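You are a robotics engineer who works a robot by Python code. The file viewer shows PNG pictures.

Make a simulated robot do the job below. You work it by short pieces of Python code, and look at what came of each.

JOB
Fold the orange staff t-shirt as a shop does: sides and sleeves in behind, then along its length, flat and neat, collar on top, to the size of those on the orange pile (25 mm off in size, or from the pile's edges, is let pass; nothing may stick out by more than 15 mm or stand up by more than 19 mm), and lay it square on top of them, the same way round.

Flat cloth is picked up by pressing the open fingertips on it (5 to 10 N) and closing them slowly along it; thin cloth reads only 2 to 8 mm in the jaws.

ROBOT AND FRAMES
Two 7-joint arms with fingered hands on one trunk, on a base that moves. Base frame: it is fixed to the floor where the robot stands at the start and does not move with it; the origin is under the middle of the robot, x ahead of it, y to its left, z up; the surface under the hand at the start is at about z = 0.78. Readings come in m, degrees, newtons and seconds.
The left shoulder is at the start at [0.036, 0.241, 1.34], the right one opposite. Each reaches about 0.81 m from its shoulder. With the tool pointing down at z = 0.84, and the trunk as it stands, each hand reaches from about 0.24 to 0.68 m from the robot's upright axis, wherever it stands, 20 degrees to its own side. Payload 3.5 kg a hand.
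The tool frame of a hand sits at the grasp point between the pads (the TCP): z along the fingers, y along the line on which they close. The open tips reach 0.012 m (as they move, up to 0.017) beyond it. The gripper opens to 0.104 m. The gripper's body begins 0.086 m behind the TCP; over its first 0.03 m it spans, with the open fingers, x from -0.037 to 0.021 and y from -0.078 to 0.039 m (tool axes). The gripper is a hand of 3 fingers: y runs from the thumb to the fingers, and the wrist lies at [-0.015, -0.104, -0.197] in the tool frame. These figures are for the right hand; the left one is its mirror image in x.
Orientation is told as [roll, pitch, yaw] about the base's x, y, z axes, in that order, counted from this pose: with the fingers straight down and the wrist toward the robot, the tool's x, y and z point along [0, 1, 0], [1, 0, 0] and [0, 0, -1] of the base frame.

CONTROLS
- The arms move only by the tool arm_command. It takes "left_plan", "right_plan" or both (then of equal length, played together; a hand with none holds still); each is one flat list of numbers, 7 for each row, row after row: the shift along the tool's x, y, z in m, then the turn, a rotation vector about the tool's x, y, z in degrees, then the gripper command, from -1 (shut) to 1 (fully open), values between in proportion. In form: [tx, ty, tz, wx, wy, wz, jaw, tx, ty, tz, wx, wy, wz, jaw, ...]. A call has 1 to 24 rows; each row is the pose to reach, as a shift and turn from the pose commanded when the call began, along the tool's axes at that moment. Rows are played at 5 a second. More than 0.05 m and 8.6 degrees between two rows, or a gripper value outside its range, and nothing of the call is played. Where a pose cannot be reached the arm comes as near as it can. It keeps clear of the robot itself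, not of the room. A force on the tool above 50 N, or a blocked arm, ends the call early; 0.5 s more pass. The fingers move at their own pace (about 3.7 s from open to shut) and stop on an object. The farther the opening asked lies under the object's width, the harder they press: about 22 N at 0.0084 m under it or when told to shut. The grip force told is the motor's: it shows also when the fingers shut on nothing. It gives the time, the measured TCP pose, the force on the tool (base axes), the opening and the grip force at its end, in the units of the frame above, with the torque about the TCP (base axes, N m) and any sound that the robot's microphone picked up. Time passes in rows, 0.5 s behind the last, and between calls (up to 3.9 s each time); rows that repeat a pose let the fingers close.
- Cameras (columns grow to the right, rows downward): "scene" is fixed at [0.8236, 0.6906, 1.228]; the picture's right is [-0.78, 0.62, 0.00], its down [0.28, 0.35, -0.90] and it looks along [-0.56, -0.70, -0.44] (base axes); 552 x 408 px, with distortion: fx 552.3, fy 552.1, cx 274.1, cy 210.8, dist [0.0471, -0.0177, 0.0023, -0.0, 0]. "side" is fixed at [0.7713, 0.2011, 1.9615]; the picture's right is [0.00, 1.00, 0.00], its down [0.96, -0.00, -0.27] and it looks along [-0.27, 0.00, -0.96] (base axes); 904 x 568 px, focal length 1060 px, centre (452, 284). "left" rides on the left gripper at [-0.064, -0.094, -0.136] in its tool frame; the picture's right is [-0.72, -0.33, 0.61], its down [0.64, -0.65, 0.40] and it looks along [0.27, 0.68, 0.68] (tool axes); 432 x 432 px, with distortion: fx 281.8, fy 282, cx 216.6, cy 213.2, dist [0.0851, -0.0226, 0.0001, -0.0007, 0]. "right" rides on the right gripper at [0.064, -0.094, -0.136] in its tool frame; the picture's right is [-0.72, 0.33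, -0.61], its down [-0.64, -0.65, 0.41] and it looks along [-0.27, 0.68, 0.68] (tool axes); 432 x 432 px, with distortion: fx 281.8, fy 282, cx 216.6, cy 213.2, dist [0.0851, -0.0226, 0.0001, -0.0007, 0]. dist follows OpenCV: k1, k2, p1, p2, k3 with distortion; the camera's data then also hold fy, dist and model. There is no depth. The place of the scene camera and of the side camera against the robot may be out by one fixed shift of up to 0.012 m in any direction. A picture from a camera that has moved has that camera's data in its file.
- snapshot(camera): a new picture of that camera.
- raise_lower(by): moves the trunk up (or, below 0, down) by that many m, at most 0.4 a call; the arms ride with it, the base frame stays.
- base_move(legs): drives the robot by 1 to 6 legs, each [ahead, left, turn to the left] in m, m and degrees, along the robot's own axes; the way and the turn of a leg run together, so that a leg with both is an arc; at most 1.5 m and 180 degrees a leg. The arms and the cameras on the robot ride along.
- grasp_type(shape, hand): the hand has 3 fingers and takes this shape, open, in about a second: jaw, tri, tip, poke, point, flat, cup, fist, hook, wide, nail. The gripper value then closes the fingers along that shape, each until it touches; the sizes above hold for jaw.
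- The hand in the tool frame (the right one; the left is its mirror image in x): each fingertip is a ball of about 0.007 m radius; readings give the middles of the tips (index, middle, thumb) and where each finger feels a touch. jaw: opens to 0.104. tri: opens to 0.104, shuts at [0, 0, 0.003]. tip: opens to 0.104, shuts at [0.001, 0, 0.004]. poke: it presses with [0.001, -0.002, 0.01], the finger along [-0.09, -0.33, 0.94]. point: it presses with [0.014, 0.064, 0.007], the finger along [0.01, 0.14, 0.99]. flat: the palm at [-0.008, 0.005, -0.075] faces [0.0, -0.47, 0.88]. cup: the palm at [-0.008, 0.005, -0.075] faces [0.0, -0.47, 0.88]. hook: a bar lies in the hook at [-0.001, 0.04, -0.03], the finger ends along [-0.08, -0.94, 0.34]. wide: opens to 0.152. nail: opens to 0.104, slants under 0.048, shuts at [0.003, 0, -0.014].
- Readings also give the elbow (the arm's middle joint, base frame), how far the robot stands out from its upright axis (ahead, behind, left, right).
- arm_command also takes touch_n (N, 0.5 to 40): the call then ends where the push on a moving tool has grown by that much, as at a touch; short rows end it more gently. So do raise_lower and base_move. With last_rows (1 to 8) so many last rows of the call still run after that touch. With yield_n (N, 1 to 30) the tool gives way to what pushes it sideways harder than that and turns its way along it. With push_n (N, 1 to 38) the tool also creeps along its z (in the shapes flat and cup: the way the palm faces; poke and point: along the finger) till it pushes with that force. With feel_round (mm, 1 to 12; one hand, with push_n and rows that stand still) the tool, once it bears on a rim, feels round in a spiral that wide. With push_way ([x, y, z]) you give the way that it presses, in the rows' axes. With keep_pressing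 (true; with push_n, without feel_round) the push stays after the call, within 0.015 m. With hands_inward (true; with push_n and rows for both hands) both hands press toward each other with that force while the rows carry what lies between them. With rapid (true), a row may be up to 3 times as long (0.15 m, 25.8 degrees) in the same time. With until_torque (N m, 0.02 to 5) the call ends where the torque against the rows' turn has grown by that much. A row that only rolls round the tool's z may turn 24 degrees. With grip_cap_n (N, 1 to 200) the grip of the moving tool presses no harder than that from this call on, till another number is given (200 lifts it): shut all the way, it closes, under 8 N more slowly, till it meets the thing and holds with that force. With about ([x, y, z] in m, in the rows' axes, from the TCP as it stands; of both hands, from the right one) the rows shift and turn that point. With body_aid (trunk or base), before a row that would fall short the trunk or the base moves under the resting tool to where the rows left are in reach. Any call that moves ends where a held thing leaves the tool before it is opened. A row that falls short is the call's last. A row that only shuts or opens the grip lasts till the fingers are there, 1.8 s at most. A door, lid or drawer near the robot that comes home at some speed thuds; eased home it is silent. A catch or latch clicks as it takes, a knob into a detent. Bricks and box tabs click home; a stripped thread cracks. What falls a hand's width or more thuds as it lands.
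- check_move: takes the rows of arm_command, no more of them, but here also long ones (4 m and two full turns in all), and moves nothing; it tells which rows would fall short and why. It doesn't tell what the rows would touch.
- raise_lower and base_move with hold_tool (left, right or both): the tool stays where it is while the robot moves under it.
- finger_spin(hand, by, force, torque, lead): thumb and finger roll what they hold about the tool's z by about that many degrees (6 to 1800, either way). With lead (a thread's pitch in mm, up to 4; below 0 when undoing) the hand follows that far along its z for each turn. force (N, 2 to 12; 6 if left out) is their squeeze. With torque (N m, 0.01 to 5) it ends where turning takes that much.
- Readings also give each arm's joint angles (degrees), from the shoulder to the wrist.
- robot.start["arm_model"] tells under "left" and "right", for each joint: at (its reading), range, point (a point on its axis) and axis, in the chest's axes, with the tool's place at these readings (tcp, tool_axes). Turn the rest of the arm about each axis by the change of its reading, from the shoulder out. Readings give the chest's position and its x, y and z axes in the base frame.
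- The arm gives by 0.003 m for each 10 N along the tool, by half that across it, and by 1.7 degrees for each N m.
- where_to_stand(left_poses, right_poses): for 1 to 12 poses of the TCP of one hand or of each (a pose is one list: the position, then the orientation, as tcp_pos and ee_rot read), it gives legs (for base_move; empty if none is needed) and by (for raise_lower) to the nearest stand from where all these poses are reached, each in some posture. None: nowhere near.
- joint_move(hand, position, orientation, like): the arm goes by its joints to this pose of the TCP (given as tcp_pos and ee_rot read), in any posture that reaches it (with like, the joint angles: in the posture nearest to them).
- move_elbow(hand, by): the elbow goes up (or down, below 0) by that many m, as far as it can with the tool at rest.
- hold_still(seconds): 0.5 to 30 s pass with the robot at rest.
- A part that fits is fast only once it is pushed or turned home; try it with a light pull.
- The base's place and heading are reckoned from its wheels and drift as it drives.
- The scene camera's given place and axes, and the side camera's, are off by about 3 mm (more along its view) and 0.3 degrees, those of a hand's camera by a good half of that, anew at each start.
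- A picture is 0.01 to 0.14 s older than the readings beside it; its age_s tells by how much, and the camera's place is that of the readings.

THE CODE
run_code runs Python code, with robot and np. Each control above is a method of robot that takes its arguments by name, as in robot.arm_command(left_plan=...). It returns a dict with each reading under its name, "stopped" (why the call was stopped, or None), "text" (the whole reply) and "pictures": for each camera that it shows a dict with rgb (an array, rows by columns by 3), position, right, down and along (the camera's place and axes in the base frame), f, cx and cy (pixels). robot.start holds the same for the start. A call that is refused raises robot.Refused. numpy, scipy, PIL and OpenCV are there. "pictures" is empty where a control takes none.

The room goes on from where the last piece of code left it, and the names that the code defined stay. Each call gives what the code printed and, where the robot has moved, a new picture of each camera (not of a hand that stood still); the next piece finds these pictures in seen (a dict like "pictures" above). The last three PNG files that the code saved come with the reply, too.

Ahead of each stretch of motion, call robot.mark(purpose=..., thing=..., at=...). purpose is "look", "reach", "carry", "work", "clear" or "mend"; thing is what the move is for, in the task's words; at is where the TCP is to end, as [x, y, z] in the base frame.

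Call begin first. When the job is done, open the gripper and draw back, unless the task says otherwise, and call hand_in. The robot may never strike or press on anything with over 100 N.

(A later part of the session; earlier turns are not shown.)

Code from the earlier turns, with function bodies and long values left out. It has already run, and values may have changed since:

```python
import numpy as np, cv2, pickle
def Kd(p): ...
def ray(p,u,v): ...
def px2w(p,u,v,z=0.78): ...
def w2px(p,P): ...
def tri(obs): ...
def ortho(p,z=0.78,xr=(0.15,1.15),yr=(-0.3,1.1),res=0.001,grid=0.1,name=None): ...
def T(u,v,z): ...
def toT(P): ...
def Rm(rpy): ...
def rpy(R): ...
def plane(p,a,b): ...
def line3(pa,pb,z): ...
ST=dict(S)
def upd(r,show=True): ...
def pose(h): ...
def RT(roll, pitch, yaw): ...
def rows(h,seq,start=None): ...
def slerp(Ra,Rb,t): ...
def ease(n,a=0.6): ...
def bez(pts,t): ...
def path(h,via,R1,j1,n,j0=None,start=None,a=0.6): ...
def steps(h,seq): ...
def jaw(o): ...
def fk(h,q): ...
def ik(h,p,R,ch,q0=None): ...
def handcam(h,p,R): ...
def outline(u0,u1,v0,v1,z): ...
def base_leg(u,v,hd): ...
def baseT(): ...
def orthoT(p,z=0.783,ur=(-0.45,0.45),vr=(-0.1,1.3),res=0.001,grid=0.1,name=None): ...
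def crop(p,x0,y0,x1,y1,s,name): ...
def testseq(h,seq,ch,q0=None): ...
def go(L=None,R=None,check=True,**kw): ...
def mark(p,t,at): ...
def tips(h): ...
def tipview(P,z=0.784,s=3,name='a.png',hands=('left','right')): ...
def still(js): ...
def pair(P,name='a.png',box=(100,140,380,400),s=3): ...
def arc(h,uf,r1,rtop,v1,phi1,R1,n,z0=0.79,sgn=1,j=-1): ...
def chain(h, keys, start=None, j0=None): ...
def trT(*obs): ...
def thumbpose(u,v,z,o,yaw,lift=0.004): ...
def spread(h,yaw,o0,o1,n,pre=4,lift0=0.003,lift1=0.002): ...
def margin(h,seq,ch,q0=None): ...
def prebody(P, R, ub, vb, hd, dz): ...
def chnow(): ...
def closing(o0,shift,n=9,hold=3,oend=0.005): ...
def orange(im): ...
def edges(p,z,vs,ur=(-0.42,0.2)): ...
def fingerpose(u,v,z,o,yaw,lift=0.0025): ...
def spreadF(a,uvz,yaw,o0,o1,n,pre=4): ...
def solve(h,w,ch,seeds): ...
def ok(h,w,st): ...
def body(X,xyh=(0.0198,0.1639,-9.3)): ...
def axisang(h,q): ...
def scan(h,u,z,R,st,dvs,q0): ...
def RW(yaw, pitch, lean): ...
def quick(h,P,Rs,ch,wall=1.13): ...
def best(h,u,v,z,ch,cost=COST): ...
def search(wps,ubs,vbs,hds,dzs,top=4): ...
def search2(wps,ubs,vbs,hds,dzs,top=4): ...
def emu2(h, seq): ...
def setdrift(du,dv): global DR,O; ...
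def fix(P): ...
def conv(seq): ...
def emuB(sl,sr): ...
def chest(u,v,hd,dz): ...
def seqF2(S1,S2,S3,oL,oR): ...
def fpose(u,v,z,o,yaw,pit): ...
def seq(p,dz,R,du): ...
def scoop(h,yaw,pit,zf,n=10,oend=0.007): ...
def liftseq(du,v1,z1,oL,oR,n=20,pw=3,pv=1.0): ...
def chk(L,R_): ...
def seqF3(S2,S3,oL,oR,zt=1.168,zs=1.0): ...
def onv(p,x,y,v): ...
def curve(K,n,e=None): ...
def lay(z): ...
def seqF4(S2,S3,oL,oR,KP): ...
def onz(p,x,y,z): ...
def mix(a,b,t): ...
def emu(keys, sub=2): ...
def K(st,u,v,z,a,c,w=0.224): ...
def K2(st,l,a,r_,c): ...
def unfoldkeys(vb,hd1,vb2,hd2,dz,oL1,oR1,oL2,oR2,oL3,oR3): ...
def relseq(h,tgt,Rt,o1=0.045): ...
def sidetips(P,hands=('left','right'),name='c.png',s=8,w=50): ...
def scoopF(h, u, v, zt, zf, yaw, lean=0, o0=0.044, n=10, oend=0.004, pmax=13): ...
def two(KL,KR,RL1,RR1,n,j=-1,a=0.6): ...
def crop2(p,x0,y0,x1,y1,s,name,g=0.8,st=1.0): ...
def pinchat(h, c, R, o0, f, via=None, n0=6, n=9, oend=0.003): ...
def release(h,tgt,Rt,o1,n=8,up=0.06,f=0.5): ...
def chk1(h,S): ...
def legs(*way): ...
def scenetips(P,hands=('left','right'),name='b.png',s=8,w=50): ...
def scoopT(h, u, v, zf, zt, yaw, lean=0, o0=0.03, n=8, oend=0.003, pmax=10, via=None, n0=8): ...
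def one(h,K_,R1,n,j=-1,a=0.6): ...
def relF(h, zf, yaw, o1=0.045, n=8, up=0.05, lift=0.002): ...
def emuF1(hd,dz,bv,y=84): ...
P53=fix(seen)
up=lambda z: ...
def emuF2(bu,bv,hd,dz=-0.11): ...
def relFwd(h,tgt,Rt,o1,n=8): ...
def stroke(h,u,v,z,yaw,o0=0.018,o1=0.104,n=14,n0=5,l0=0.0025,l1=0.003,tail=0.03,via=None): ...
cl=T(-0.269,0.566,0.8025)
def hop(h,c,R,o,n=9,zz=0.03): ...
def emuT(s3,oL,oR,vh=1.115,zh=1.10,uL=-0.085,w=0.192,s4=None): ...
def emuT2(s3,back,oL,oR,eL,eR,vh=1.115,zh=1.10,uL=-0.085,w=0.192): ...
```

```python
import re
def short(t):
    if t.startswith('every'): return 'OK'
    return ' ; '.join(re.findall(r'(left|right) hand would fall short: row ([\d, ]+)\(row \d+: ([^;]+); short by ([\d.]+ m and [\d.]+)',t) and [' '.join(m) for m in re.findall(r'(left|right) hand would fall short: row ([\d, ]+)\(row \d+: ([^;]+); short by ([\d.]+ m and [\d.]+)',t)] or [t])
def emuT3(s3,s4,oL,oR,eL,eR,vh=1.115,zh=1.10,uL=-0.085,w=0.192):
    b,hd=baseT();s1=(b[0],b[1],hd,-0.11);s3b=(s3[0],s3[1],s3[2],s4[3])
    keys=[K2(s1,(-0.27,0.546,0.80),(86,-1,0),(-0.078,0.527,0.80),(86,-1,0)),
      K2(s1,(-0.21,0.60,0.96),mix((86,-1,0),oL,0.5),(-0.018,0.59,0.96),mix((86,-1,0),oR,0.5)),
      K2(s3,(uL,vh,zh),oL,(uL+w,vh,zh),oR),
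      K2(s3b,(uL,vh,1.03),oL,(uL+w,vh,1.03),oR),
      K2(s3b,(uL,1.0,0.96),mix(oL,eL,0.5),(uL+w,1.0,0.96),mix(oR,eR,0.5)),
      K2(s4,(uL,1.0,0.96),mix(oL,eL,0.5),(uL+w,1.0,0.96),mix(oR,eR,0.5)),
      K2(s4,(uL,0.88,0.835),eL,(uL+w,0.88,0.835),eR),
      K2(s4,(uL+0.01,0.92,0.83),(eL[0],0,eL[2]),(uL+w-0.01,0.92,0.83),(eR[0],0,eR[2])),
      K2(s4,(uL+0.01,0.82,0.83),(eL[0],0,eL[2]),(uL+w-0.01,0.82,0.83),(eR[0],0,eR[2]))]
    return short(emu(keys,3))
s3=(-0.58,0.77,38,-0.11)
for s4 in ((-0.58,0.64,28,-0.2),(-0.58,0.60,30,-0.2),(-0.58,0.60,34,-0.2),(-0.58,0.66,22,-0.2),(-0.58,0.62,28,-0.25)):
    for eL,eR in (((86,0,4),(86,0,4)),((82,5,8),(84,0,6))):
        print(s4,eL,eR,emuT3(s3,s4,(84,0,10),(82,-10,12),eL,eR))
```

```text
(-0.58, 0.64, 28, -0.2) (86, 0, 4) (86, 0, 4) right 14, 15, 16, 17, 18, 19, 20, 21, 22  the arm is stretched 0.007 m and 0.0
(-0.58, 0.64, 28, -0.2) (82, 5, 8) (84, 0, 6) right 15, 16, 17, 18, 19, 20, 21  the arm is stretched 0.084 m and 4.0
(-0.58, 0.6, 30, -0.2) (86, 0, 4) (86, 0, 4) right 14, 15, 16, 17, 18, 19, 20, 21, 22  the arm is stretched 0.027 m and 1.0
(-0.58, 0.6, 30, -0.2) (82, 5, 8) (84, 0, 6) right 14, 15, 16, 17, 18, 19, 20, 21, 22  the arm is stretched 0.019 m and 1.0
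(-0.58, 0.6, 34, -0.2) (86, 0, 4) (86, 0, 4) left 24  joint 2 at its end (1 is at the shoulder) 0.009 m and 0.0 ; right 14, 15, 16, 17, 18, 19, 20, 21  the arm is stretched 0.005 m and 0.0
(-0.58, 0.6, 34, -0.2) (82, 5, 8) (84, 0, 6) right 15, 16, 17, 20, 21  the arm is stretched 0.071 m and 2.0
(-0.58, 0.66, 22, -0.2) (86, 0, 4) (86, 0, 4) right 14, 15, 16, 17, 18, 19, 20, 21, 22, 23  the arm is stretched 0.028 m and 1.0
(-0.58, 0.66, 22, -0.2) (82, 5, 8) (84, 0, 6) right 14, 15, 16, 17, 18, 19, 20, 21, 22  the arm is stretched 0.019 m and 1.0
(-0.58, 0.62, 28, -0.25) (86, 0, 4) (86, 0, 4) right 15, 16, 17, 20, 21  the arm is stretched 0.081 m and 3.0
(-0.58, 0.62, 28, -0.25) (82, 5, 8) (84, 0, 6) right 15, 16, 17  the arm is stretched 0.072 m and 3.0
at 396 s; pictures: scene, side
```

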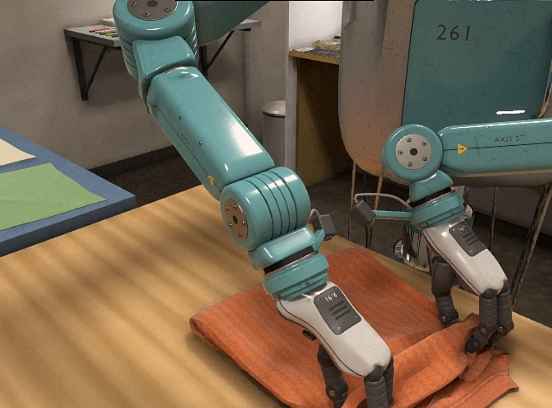

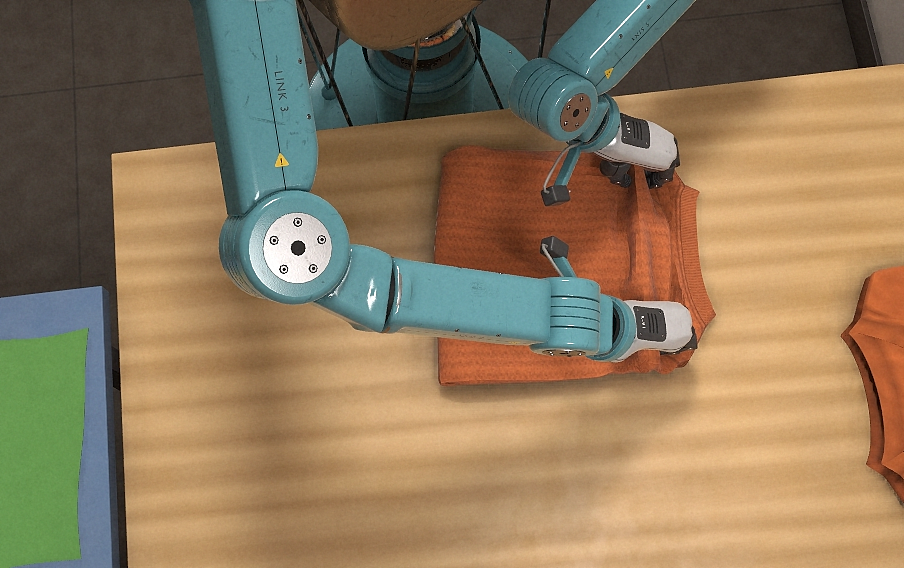

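```python
OR2=np.array([(y,p,l) for y in range(72,93,3) for p in range(-24,25,4) for l in range(0,17,2)],float)
RS2=np.array([RW(*o) for o in OR2]);C2=np.sqrt((OR2[:,0]-90)**2+(0.5*OR2[:,1])**2+OR2[:,2]**2)
def best2(h,u,v,z,ch):
    g=quick(h,T(u,v,z),RS2,ch)>=3
    if not g.any():return 99,None
    i=np.argmin(np.where(g,C2,1e9));return round(C2[i]),tuple(int(x) for x in OR2[i])
PS=[(1.115,1.09),(1.11,1.03),(1.04,0.97),(0.96,0.91),(0.88,0.835),(0.82,0.83)]
res=[]
for bv in (0.56,0.60,0.64,0.68,0.72,0.76):
  for hd in (26,32,38,44):
    for dz in (-0.11,-0.17,-0.23,-0.29):
        ch=chest(-0.578,bv,hd,dz)
        res.append(((bv,hd,dz),[(best2('left',-0.085,v,z,ch),best2('right',0.107,v,z,ch)) for v,z in PS]))
for idx in ([0,1],[0,1,2],[0,1,2,3],[0,1,2,3,4],[2,3,4],[3,4,5],[4,5]):
    sc=sorted(res,key=lambda r:max(max(r[1][i][0][0],r[1][i][1][0]) for i in idx))
    print(idx)
    for r in sc[:3]: print('  ',r[0],[(r[1][i][0][1],r[1][i][1][1]) for i in idx])
```

```text
[0, 1]
   (0.76, 38, -0.23) [((87, 12, 8), (84, -20, 4)), ((90, 8, 6), (84, -16, 2))]
   (0.76, 38, -0.17) [((87, 8, 8), (84, -24, 6)), ((84, 4, 6), (84, -20, 6))]
   (0.68, 44, -0.29) [((87, 4, 16), (81, -24, 4)), ((84, 4, 10), (84, -16, 6))]
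[0, 1, 2]
   (0.76, 38, -0.17) [((87, 8, 8), (84, -24, 6)), ((84, 4, 6), (84, -20, 6)), ((87, 16, 10), (87, -8, 2))]
   (0.68, 44, -0.29) [((87, 4, 16), (81, -24, 4)), ((84, 4, 10), (84, -16, 6)), ((87, 12, 12), (90, -4, 0))]
   (0.72, 38, -0.29) [((84, 16, 10), (81, -24, 4)), ((81, 12, 4), (84, -16, 6)), ((87, 20, 4), (90, -4, 0))]
[0, 1, 2, 3]
   (0.72, 38, -0.29) [((84, 16, 10), (81, -24, 4)), ((81, 12, 4), (84, -16, 6)), ((87, 20, 4), (90, -4, 0)), ((90, 24, 8), (90, 0, 0))]
   (0.72, 38, -0.23) [((87, 4, 6), (81, -24, 8)), ((90, 4, 4), (84, -24, 6)), ((90, 12, 6), (87, -8, 2)), ((90, 20, 12), (90, 0, 0))]
   (0.68, 44, -0.29) [((87, 4, 16), (81, -24, 4)), ((84, 4, 10), (84, -16, 6)), ((87, 12, 12), (90, -4, 0)), ((90, 24, 16), (90, 0, 0))]
[0, 1, 2, 3, 4]
   (0.68, 38, -0.29) [((84, 4, 6), (75, -24, 10)), ((87, 12, 2), (81, -24, 6)), ((87, 12, 6), (90, -12, 2)), ((90, 16, 6), (90, 0, 0)), ((90, 24, 16), (90, 0, 0))]
   (0.68, 38, -0.23) [((87, 0, 4), (75, -24, 16)), ((90, 0, 2), (78, -24, 12)), ((87, 4, 4), (84, -16, 2)), ((90, 16, 8), (90, 0, 0)), ((75, 24, 16), (90, 0, 0))]
   (0.72, 32, -0.23) [((87, 16, 6), (72, -24, 12)), ((87, 12, 2), (78, -24, 12)), ((87, 12, 2), (84, -12, 6)), ((90, 12, 4), (90, -4, 0)), ((90, 24, 12), (90, 0, 0))]
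[2, 3, 4]
   (0.68, 32, -0.29) [((87, 20, 4), (84, -16, 4)), ((87, 16, 6), (90, -4, 0)), ((90, 20, 4), (90, 0, 0))]
   (0.64, 38, -0.29) [((87, 8, 4), (87, -16, 6)), ((87, 12, 2), (90, 0, 0)), ((90, 20, 10), (90, 0, 0))]
   (0.68, 32, -0.23) [((87, 8, 0), (84, -20, 10)), ((90, 8, 2), (87, -8, 2)), ((90, 20, 6), (90, 0, 0))]
[3, 4, 5]
   (0.6, 32, -0.29) [((87, 12, 4), (87, -16, 4)), ((90, 12, 0), (90, 0, 0)), ((90, 16, 2), (90, 0, 0))]
   (0.64, 26, -0.29) [((87, 16, 6), (84, -16, 2)), ((90, 16, 2), (90, -4, 0)), ((87, 16, 2), (90, 0, 0))]
   (0.56, 38, -0.29) [((90, 4, 2), (84, -12, 4)), ((90, 8, 4), (90, 0, 0)), ((90, 20, 6), (90, 0, 0))]
[4, 5]
   (0.56, 32, -0.29) [((90, 8, 2), (87, -8, 0)), ((90, 12, 0), (90, 0, 0))]
   (0.6, 26, -0.29) [((87, 12, 4), (87, -8, 2)), ((90, 16, 2), (90, 0, 0))]
   (0.6, 32, -0.29) [((90, 12, 0), (90, 0, 0)), ((90, 16, 2), (90, 0, 0))]
at 396 s; pictures: none, as the robot has not moved
```

```python
rs=[r for r in res if r[0][2]>=-0.17]
for idx in ([0,1,2],[2,3,4],[3,4,5]):
    sc=sorted(rs,key=lambda r:max(max(r[1][i][0][0],r[1][i][1][0]) for i in idx))
    print(idx)
    for r in sc[:4]: print('  ',r[0],[(r[1][i][0][1],r[1][i][1][1]) for i in idx])
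def emuK(ks,uL=-0.085,w=0.192,sub=3):
    b,hd=baseT();s1=(b[0],b[1],hd,-0.11)
    keys=[K2(s1,(-0.27,0.546,0.80),(86,-1,0),(-0.078,0.527,0.80),(86,-1,0)),
      K2(s1,(-0.21,0.60,0.96),(86,4,4),(-0.018,0.59,0.96),(85,-10,4))]+[K2(s,(uL,v,z),a,(uL+w,v,z),c) for s,v,z,a,c in ks]
    return short(emu(keys,sub))
s3=(-0.578,0.76,38,-0.11);s3b=(-0.578,0.76,38,-0.17);s4=(-0.578,0.62,36,-0.17)
print(emuK([(s3,1.115,1.10,(85,6,9),(82,-20,10)),(s3b,1.115,1.04,(85,6,9),(82,-20,10)),(s3b,1.07,0.96,(85,12,9),(83,-18,8)),(s4,0.95,0.96,(85,12,9),(83,-18,8)),(s4,0.88,0.835,(86,14,6),(86,-8,6)),(s4,0.82,0.83,(84,16,8),(88,0,4))]))
```

```text
[0, 1, 2]
   (0.76, 38, -0.17) [((87, 8, 8), (84, -24, 6)), ((84, 4, 6), (84, -20, 6)), ((87, 16, 10), (87, -8, 2))]
   (0.76, 38, -0.11) [((87, 12, 8), (81, -24, 10)), ((87, 12, 8), (78, -20, 10)), ((84, 16, 12), (84, -12, 6))]
   (0.72, 44, -0.17) [((84, 8, 16), (84, -24, 6)), ((84, 8, 14), (84, -20, 6)), ((84, 20, 16), (87, -8, 0))]
   (0.68, 44, -0.17) [((87, 4, 16), (78, -24, 12)), ((87, 4, 14), (81, -24, 12)), ((84, 16, 14), (84, -12, 4))]
[2, 3, 4]
   (0.76, 26, -0.17) [((87, 8, 0), (78, -20, 6)), ((90, 12, 2), (84, -4, 6)), ((87, 24, 10), (87, -4, 2))]
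   (0.72, 32, -0.17) [((90, 0, 2), (81, -20, 8)), ((90, 16, 4), (87, -4, 6)), ((90, 24, 16), (90, 0, 2))]
   (0.64, 38, -0.17) [((87, 0, 4), (75, -24, 12)), ((87, 12, 8), (84, -16, 6)), ((90, 24, 14), (87, -8, 2))]
   (0.68, 32, -0.17) [((90, 0, 0), (75, -24, 12)), ((87, 4, 4), (84, -16, 6)), ((90, 20, 10), (87, -8, 4))]
[3, 4, 5]
   (0.64, 32, -0.17) [((90, 0, 2), (81, -20, 12)), ((90, 16, 6), (84, -8, 8)), ((90, 24, 12), (87, -4, 2))]
   (0.68, 26, -0.17) [((90, 0, 0), (78, -16, 12)), ((87, 12, 2), (84, -8, 10)), ((90, 24, 6), (87, -8, 4))]
   (0.72, 26, -0.17) [((90, 4, 0), (84, -12, 10)), ((87, 20, 4), (87, -8, 6)), ((84, 24, 16), (87, 0, 2))]
   (0.6, 38, -0.17) [((87, 8, 6), (78, -20, 8)), ((84, 20, 10), (84, -12, 6)), ((75, 24, 16), (90, -4, 2))]
OK
at 396 s; pictures: scene, side
```

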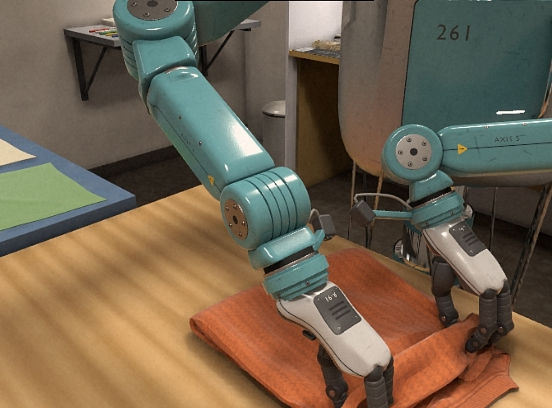

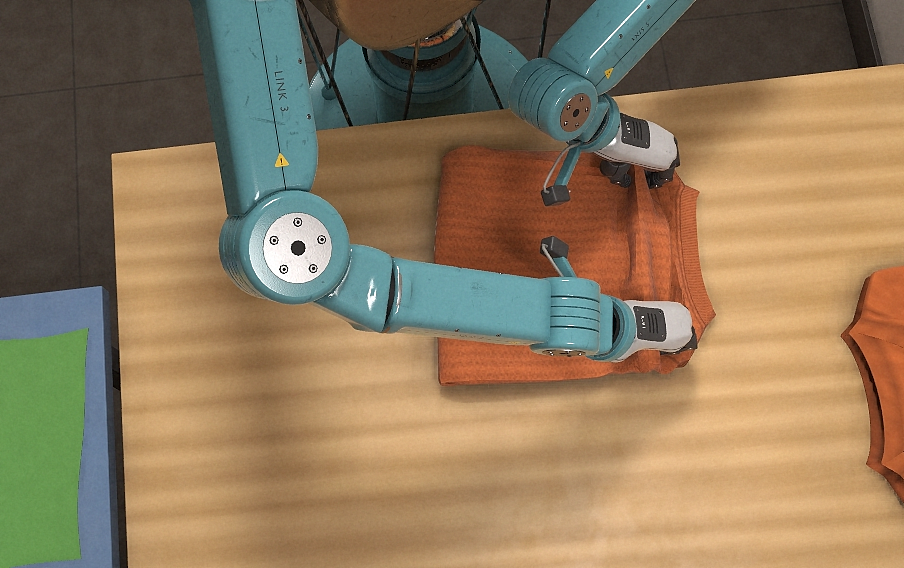

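```python
L,R_=two([(-0.266,0.548,0.84),(-0.25,0.555,0.90),(-0.225,0.57,0.96)],[(-0.074,0.530,0.84),(-0.058,0.541,0.90),(-0.032,0.562,0.96)],RW(86,3,4),RW(85,-8,4),11,a=0.4)
print(steps('left',L),steps('right',R_))
mark('carry','folded orange staff t-shirt to the orange pile',T(-0.085,0.88,0.835))
go(L,R_)
```

```text
(np.float64(0.019), np.float64(0.6)) (np.float64(0.02), np.float64(0.9))
t 399.1 stopped None
  left T [-0.225  0.57   0.955] rot [-3.8, 3.3, 92.7] F [-0.4, 0.3, -1.1] open 0.0096 gf 22.0
  right T [-0.031  0.56   0.953] rot [-3.8, -7.3, 92.7] F [-0.5, -0.1, -1.4] open 0.0112 gf 22.5
at 399 s; pictures: scene, right, left, side
```

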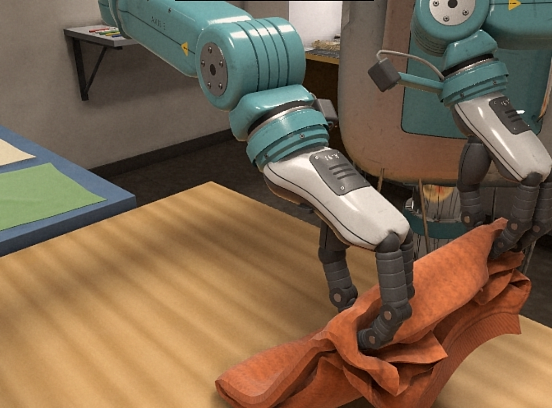

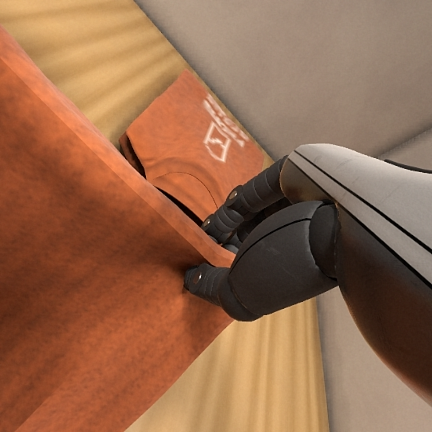

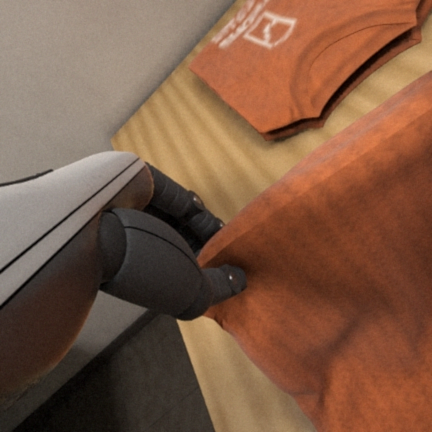

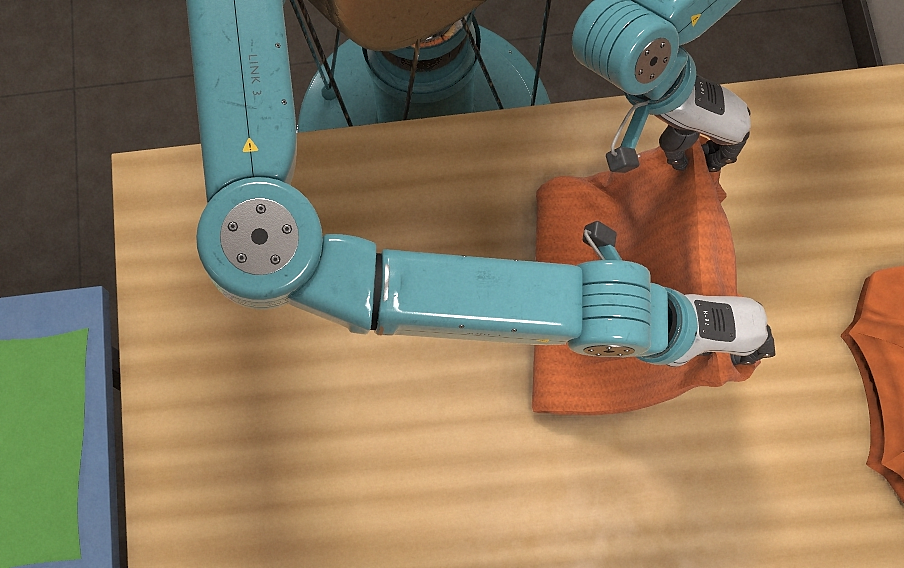

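```python
P60=fix(seen);P=P60
crop2(P['scene'],200,190,552,408,4,'a.png',g=0.7)
crop2(P['side'],520,110,800,430,4,'b.png',g=0.7)
print(ST['left_elbow'],toT(ST['left_elbow']),ST['left_joint angles'],ST['right_joint angles'])
```

```text
[0.127, 0.529, 1.173] [-0.442  0.691  1.173] [85.1, -5.2, -92.8, 87.7, 54.3, -111.5, 138.1] [84.0, 44.9, -89.8, 87.1, 82.6, -36.8, -6.5]
at 399 s; pictures: a.png, b.png
```

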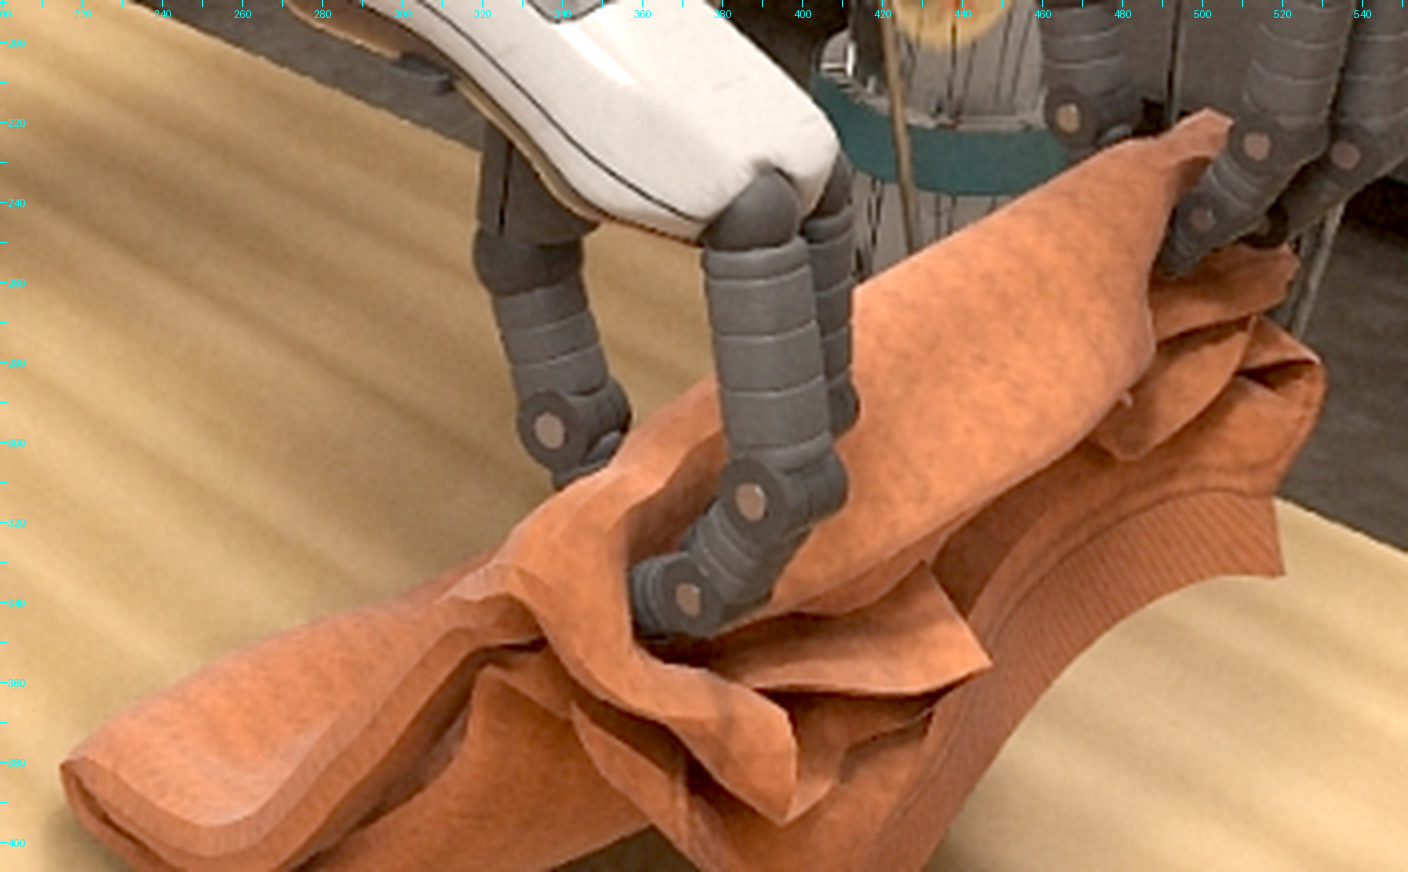

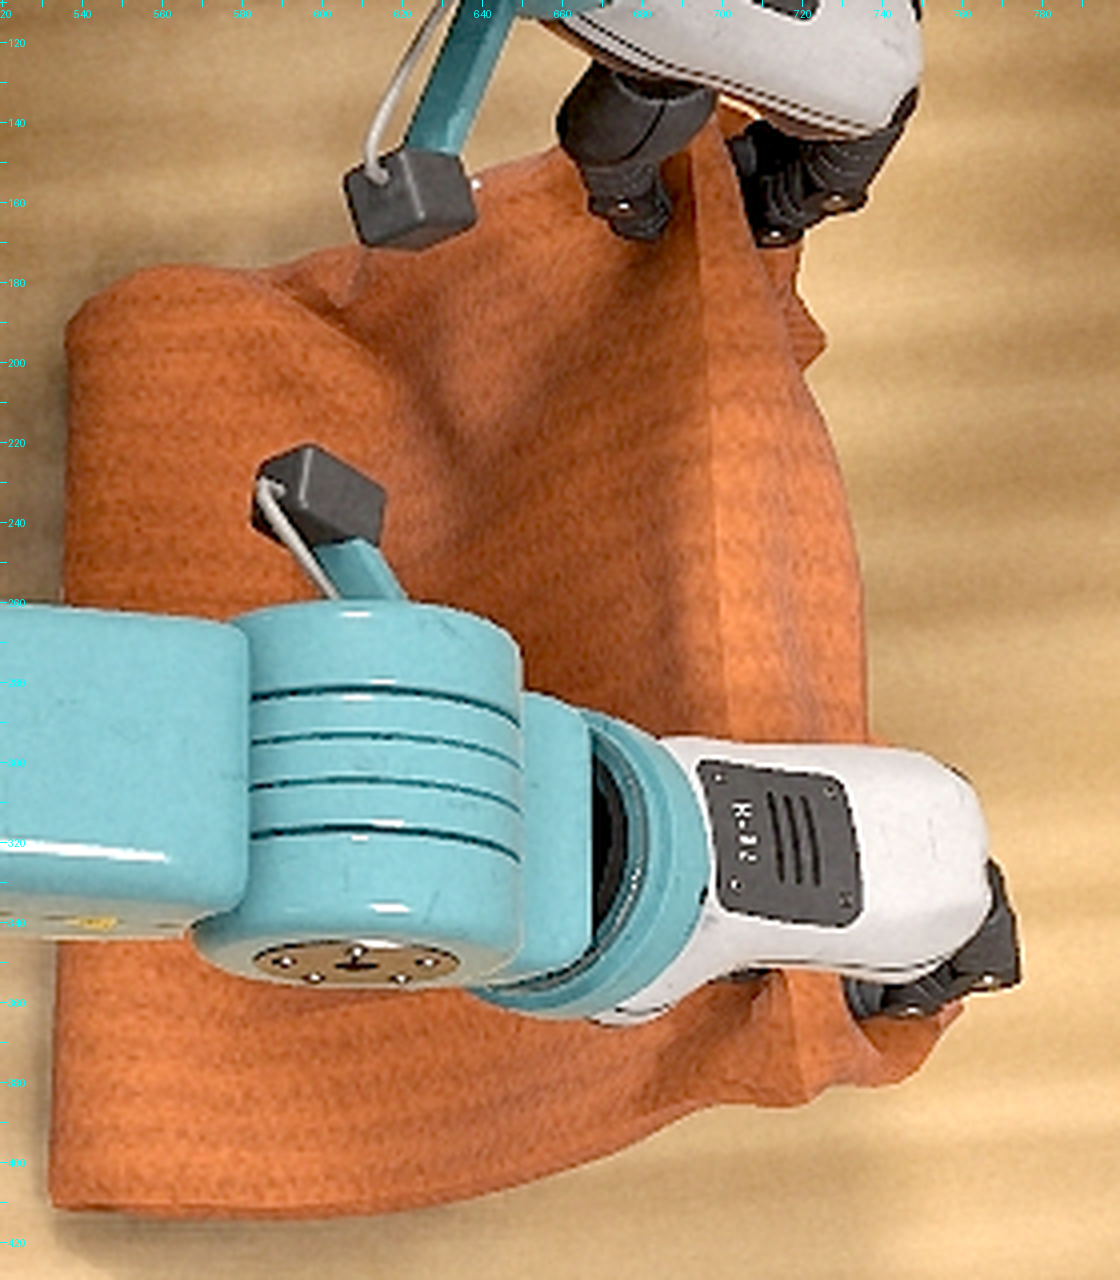

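```python
b,hd=baseT();print(b,hd)
du,dv=-0.578-b[0],0.76-b[1]
L,R_=two([(-0.205,0.585,1.01),(-0.165,0.625,1.09),(-0.085-du,1.11-dv,1.145)],[(-0.012,0.580,1.01),(0.028,0.623,1.09),(0.108-du,1.11-dv,1.145)],RW(85,6,9),RW(83,-19,9),15,a=0.7)
print(steps('left',L),steps('right',R_))
go(L,R_)
print(toT(ST['left_elbow'])+[du,dv,0],ST['left_joint angles'],ST['right_joint angles'],ST['stands out'])
```

```text
[-0.605  0.326] 37.8
(np.float64(0.023), np.float64(0.5)) (np.float64(0.024), np.float64(1.3))
t 402.9 stopped None
  left T [-0.111  0.677  1.145] rot [-8.8, 4.9, 91.2] F [-0.5, -0.7, -0.6] open 0.009 gf 22.6
  right T [0.081 0.675 1.145] rot [-9.5, -20.0, 92.9] F [-1.1, -0.6, -1.1] open 0.0112 gf 22.1
[-0.405  1.098  1.301] [109.4, -10.5, -88.6, 47.2, 67.0, -97.9, 103.4] [97.3, 16.3, -70.8, 31.3, 102.1, -49.7, -44.0] [0.79, 0.24, 0.3, 0.37]
at 403 s; pictures: scene, right, left, side
```

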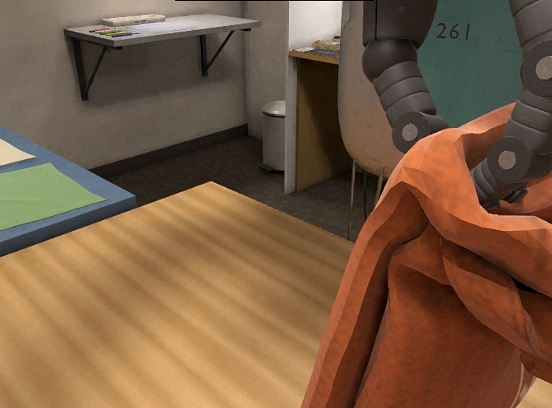

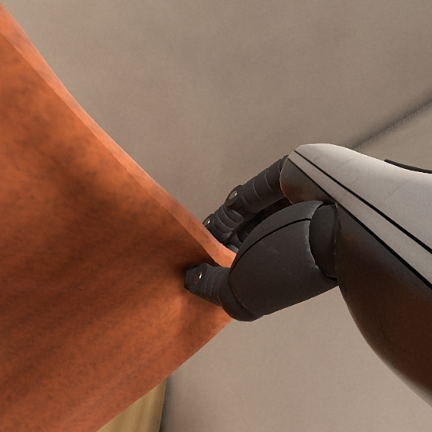

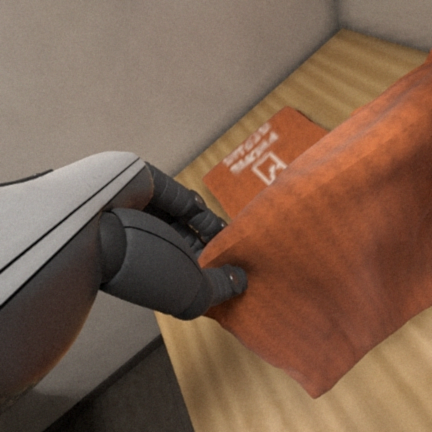

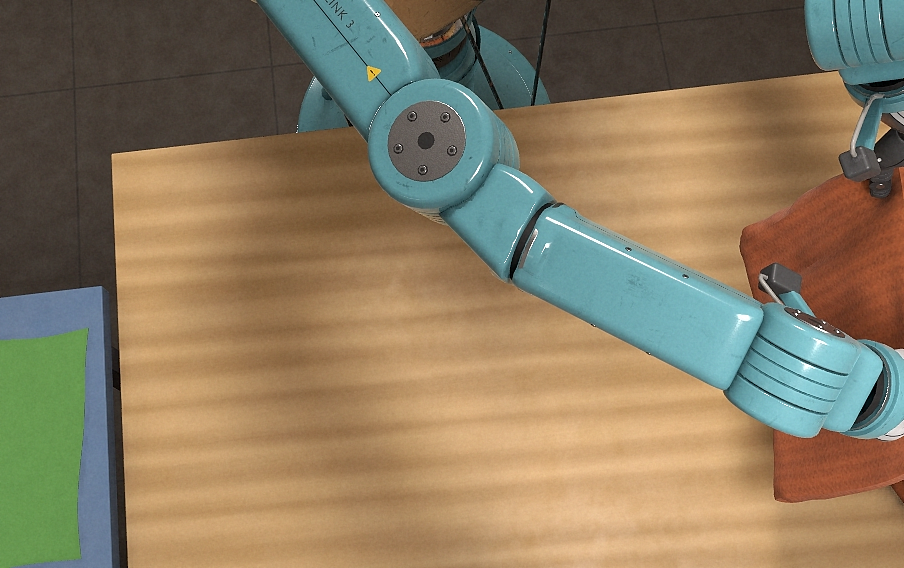

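```python
P61=fix(seen);P=P61
crop2(P['side'],700,150,904,520,3,'a.png',g=0.7)
crop2(P['left'],190,60,432,410,3,'b.png',g=0.7)
X,e=trT((P['side'],742,232),(P['left'],314.5,398));print(X,e)
for z in (0.88,0.90,0.92):print(z,onz(P['side'],742,232,z),onz(P['left'],314.5,398,z),onz(P['side'],777,499,z))
```

```text
[-0.149  0.617  0.939] [0. 0.]
0.88 [-0.167  0.636  0.88 ] [-0.162  0.621  0.88 ] [0.115 0.616 0.88 ]
0.9 [-0.161  0.63   0.9  ] [-0.158  0.62   0.9  ] [0.116 0.61  0.9  ]
0.92 [-0.155  0.623  0.92 ] [-0.153  0.618  0.92 ] [0.117 0.604 0.92 ]
at 403 s; pictures: a.png, b.png
```

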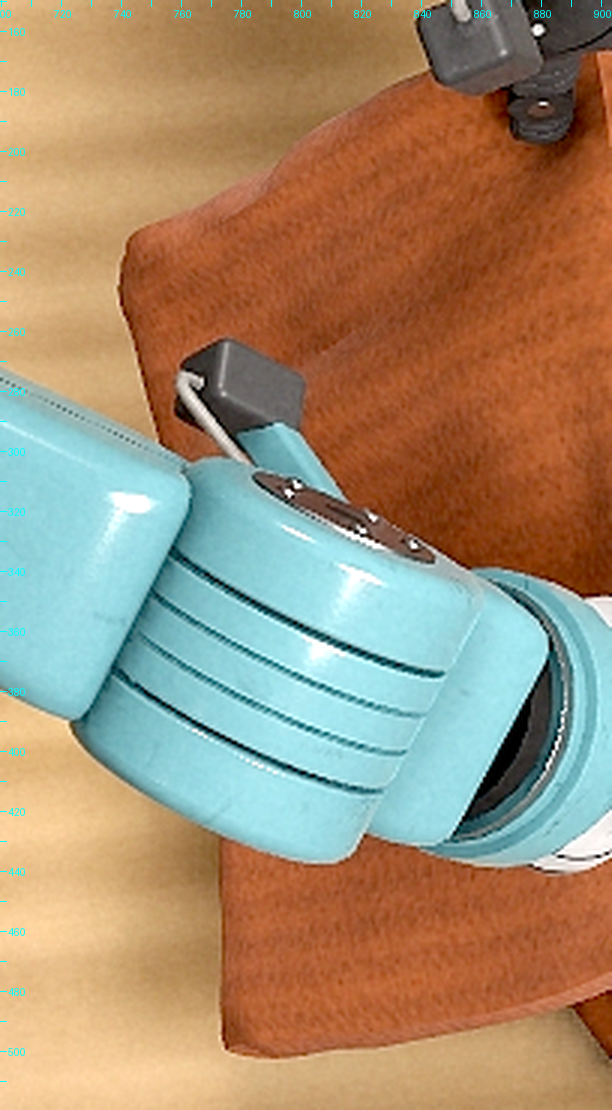

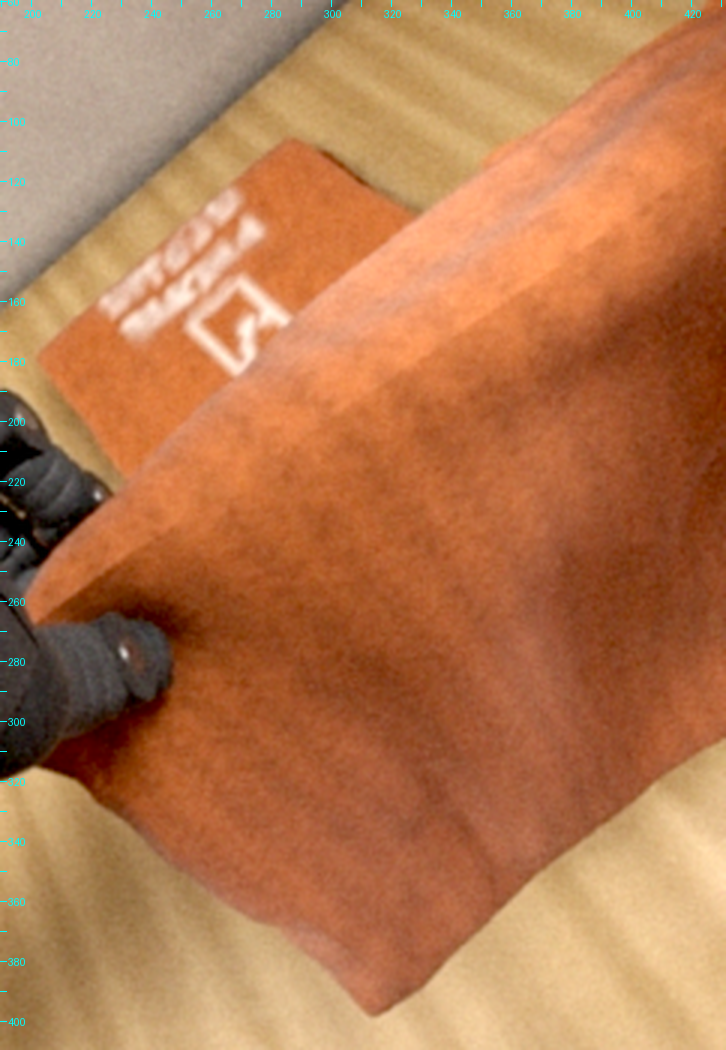

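```python
crop2(P['scene'],280,80,552,408,4,'a.png',g=0.6)
def onu(p,x,y,u):
    c,r=ray(p,x,y);c_=toT(c);r_=toT(c+r)-c_;return (c_+r_*(u-c_[0])/r_[0]).round(4)
for x,y in ((402,168),(372,215),(345,270),(322,345),(303,407),(345,407),(385,300),(362,407),(392,262)):
    print((x,y),onu(P['scene'],x,y,0.115))
for x,y in ((903,478),(860,489),(820,497),(790,502),(775,497),(774,460),(774,432)):
    print((x,y),[onz(P['side'],x,y,z) for z in (0.92,1.0)])
```

```text
(402, 168) [0.115 0.672 1.159]
(372, 215) [0.115 0.662 1.138]
(345, 270) [0.115 0.652 1.11 ]
(322, 345) [0.115 0.642 1.067]
(303, 407) [0.115 0.632 1.023]
(345, 407) [0.115 0.657 1.041]
(385, 300) [0.115 0.671 1.105]
(362, 407) [0.115 0.665 1.047]
(392, 262) [0.115 0.672 1.123]
(903, 478) [array([0.112, 0.729, 0.92 ]), array([0.115, 0.695, 1.   ])]
(860, 489) [array([0.117, 0.685, 0.92 ]), array([0.12 , 0.655, 1.   ])]
(820, 497) [array([0.12 , 0.645, 0.92 ]), array([0.123, 0.618, 1.   ])]
(790, 502) [array([0.121, 0.616, 0.92 ]), array([0.124, 0.59 , 1.   ])]
(775, 497) [array([0.115, 0.602, 0.92 ]), array([0.118, 0.578, 1.   ])]
(774, 460) [array([0.08 , 0.608, 0.92 ]), array([0.085, 0.583, 1.   ])]
(774, 432) [array([0.053, 0.614, 0.92 ]), array([0.061, 0.589, 1.   ])]
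at 403 s; pictures: a.png
```

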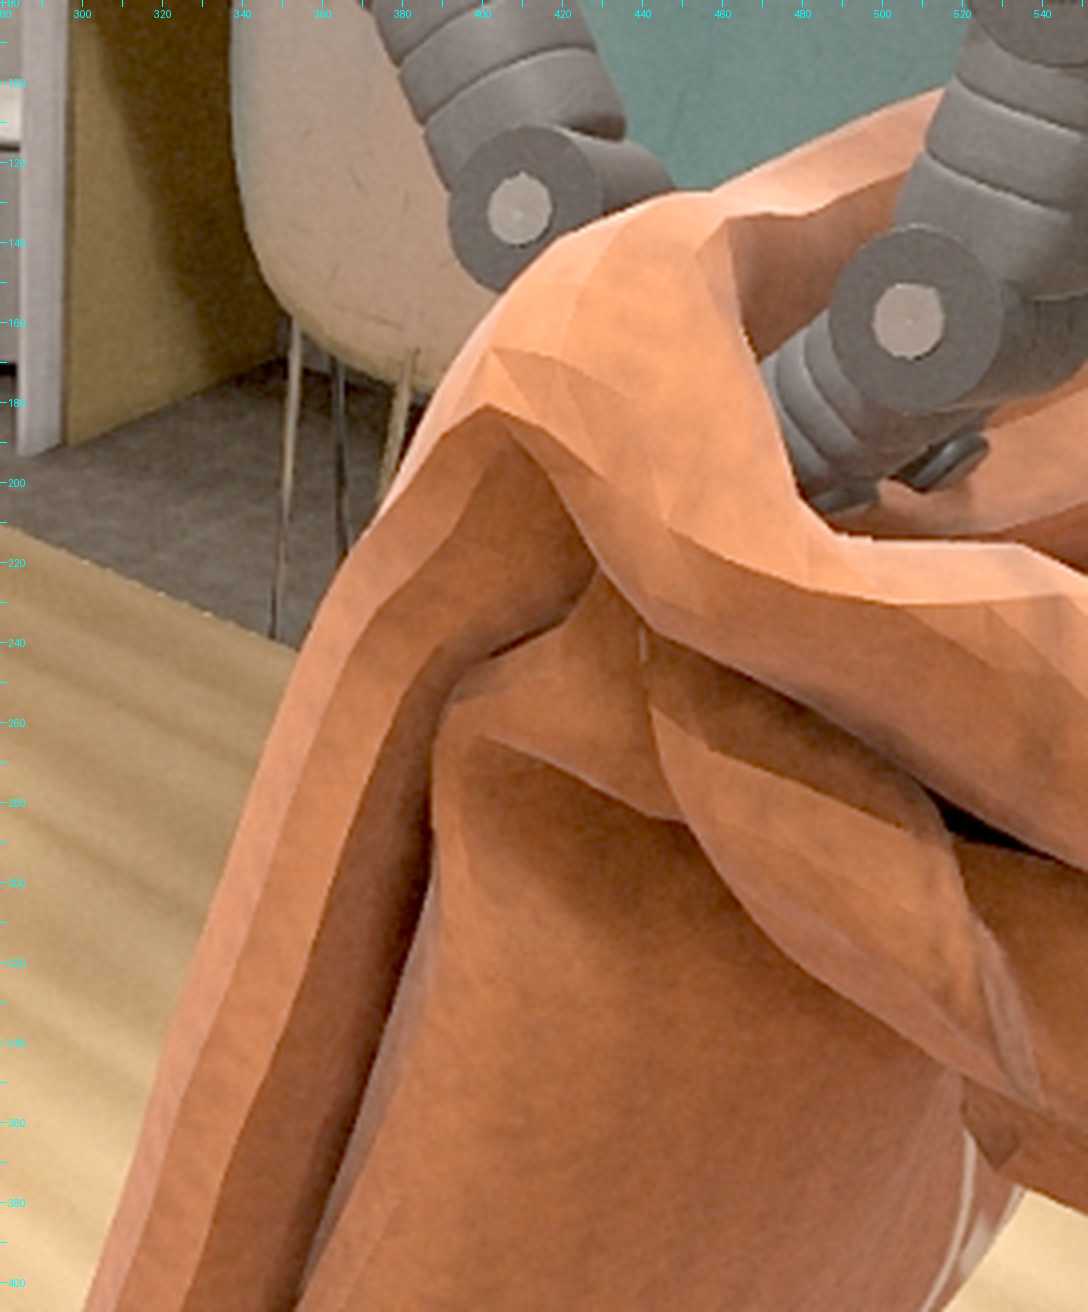

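```python
crop2(P53['side'],820,0,904,90,10,'a.png')
for x,y in ((842,2),(852,63)):print('floor line',onz(P53['side'],x,y,0.0))
for x,y in ((862,2),(872,62)):print('skirt top',[onz(P53['side'],x,y,z) for z in (0.08,0.1)])
for x,y in ((340,30),(250,108),(192,160)):print('table/wall left cam',onz(P61['left'],x,y,0.78))
for x,y in ((203,179),(289,106)):print('pile fold corners',onz(P61['left'],x,y,0.806))
print([onz(P60['left'],x,y,0.78) for x,y in ((112,145),(170,82),(205,37))])
```

```text
floor line [-0.903  1.233  0.   ]
floor line [-0.764  1.223  0.   ]
skirt top [array([-0.856,  1.234,  0.08 ]), array([-0.845,  1.224,  0.1  ])]
skirt top [array([-0.724,  1.224,  0.08 ]), array([-0.714,  1.214,  0.1  ])]
table/wall left cam [0.389 1.221 0.78 ]
table/wall left cam [0.1   1.229 0.78 ]
table/wall left cam [-0.113  1.226  0.78 ]
pile fold corners [-0.118  1.11   0.806]
pile fold corners [0.15  1.107 0.806]
[array([-0.385,  1.184,  0.78 ]), array([-0.17 ,  1.188,  0.78 ]), array([-0.04,  1.21,  0.78])]
at 403 s; pictures: a.png
```

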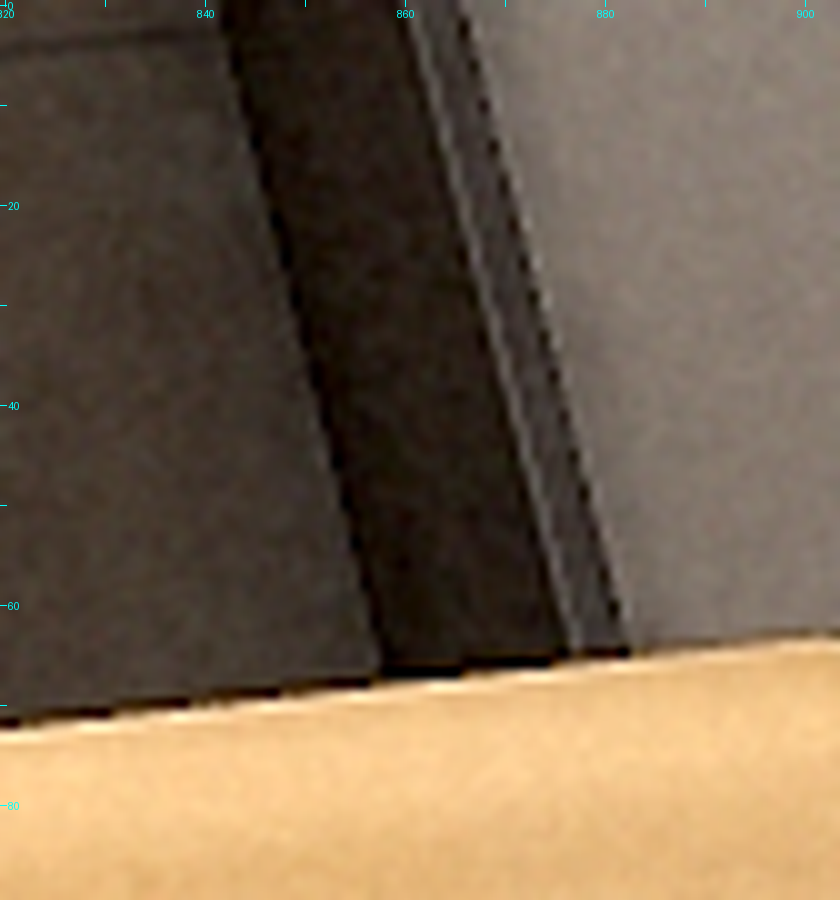

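```python
def emuN(ks,uL=-0.083,w=0.192,sub=3):
    b,hd=baseT();s1=(b[0],b[1],hd,-0.11)
    keys=[K2(s1,toT(pose('left')[0]),(85,6,9),toT(pose('right')[0]),(83,-19,9))]+[K2(s,(uL,v,z),a,(uL+w,v,z),c) for s,v,z,a,c in ks]
    return short(emu(keys,sub))
s3=(-0.577,0.80,37.8,-0.11);s3b=(-0.577,0.80,37.8,-0.17);s4=(-0.578,0.64,34,-0.17)
for last in (((85,16,10),(86,-8,5)),((84,20,12),(86,-6,5)),((86,12,8),(86,-8,5))):
  print(last,emuN([(s3,1.15,1.145,(85,6,9),(83,-19,9)),(s3b,1.15,1.085,(85,6,9),(83,-19,9)),(s3b,1.145,1.035,(85,6,9),(83,-19,9)),(s3b,1.05,1.012,(85,12,9),(85,-12,6)),(s3b,1.0,0.985,*last),(s4,1.0,0.985,last[0],(83,-18,10)),(s4,0.88,0.835,(86,14,6),(86,-8,6)),(s4,0.83,0.83,(84,16,8),(88,0,4))]))
```

```text
((85, 16, 10), (86, -8, 5)) OK
((84, 20, 12), (86, -6, 5)) OK
((86, 12, 8), (86, -8, 5)) OK
at 404 s; pictures: scene, side
```

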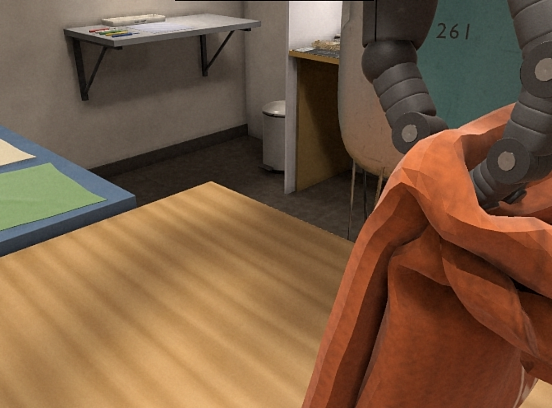

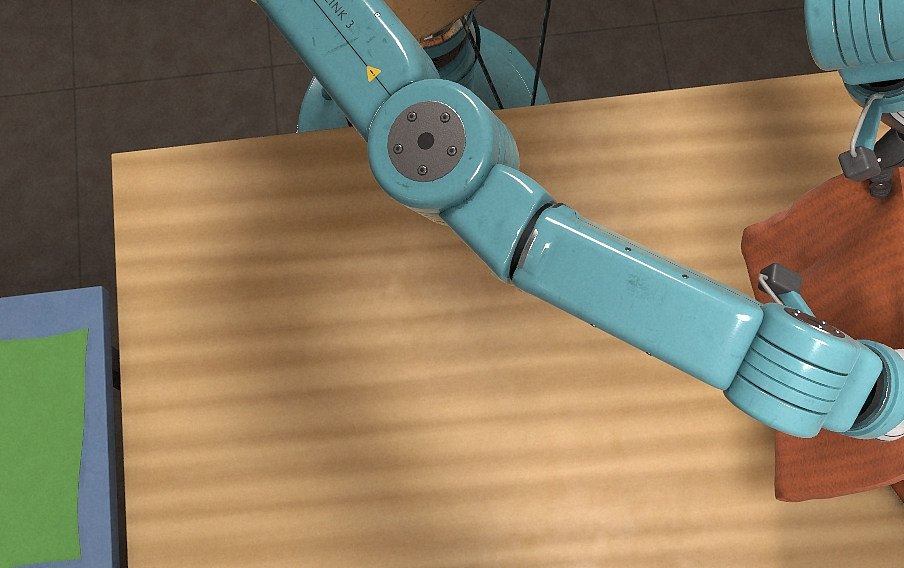

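```python
b,hd=baseT()
r=upd(robot.base_move(legs=legs((-0.578,0.797,hd))));print(baseT(),toT(ST['left_elbow']))
if not r['stopped']:
    r=upd(robot.raise_lower(by=-0.06));print(baseT(),toT(ST['left_elbow']),ST['trunk travel left (down, up)'])
```

```text
t 407.2 stopped None
  left T [-0.087  1.147  1.145] rot [-8.8, 4.9, 91.0] F [-0.5, 0.6, -1.4] open 0.009 gf 22.0
  right T [0.105 1.145 1.145] rot [-9.5, -19.9, 92.7] F [-0.3, -0.6, -0.5] open 0.0112 gf 21.6
(array([-0.584,  0.803]), np.float64(37.6)) [-0.409  1.136  1.301]
t 408.9 stopped None
  left T [-0.088  1.147  1.087] rot [-9.0, 4.8, 90.9] F [0.0, 0.3, -1.5] open 0.009 gf 22.5
  right T [0.104 1.145 1.087] rot [-9.5, -19.9, 92.6] F [-0.9, -0.1, -1.3] open 0.0112 gf 21.2
(array([-0.584,  0.803]), np.float64(37.6)) [-0.384  1.141  1.169] [-0.27, 0.484]
at 409 s; pictures: scene, right, left, side
```

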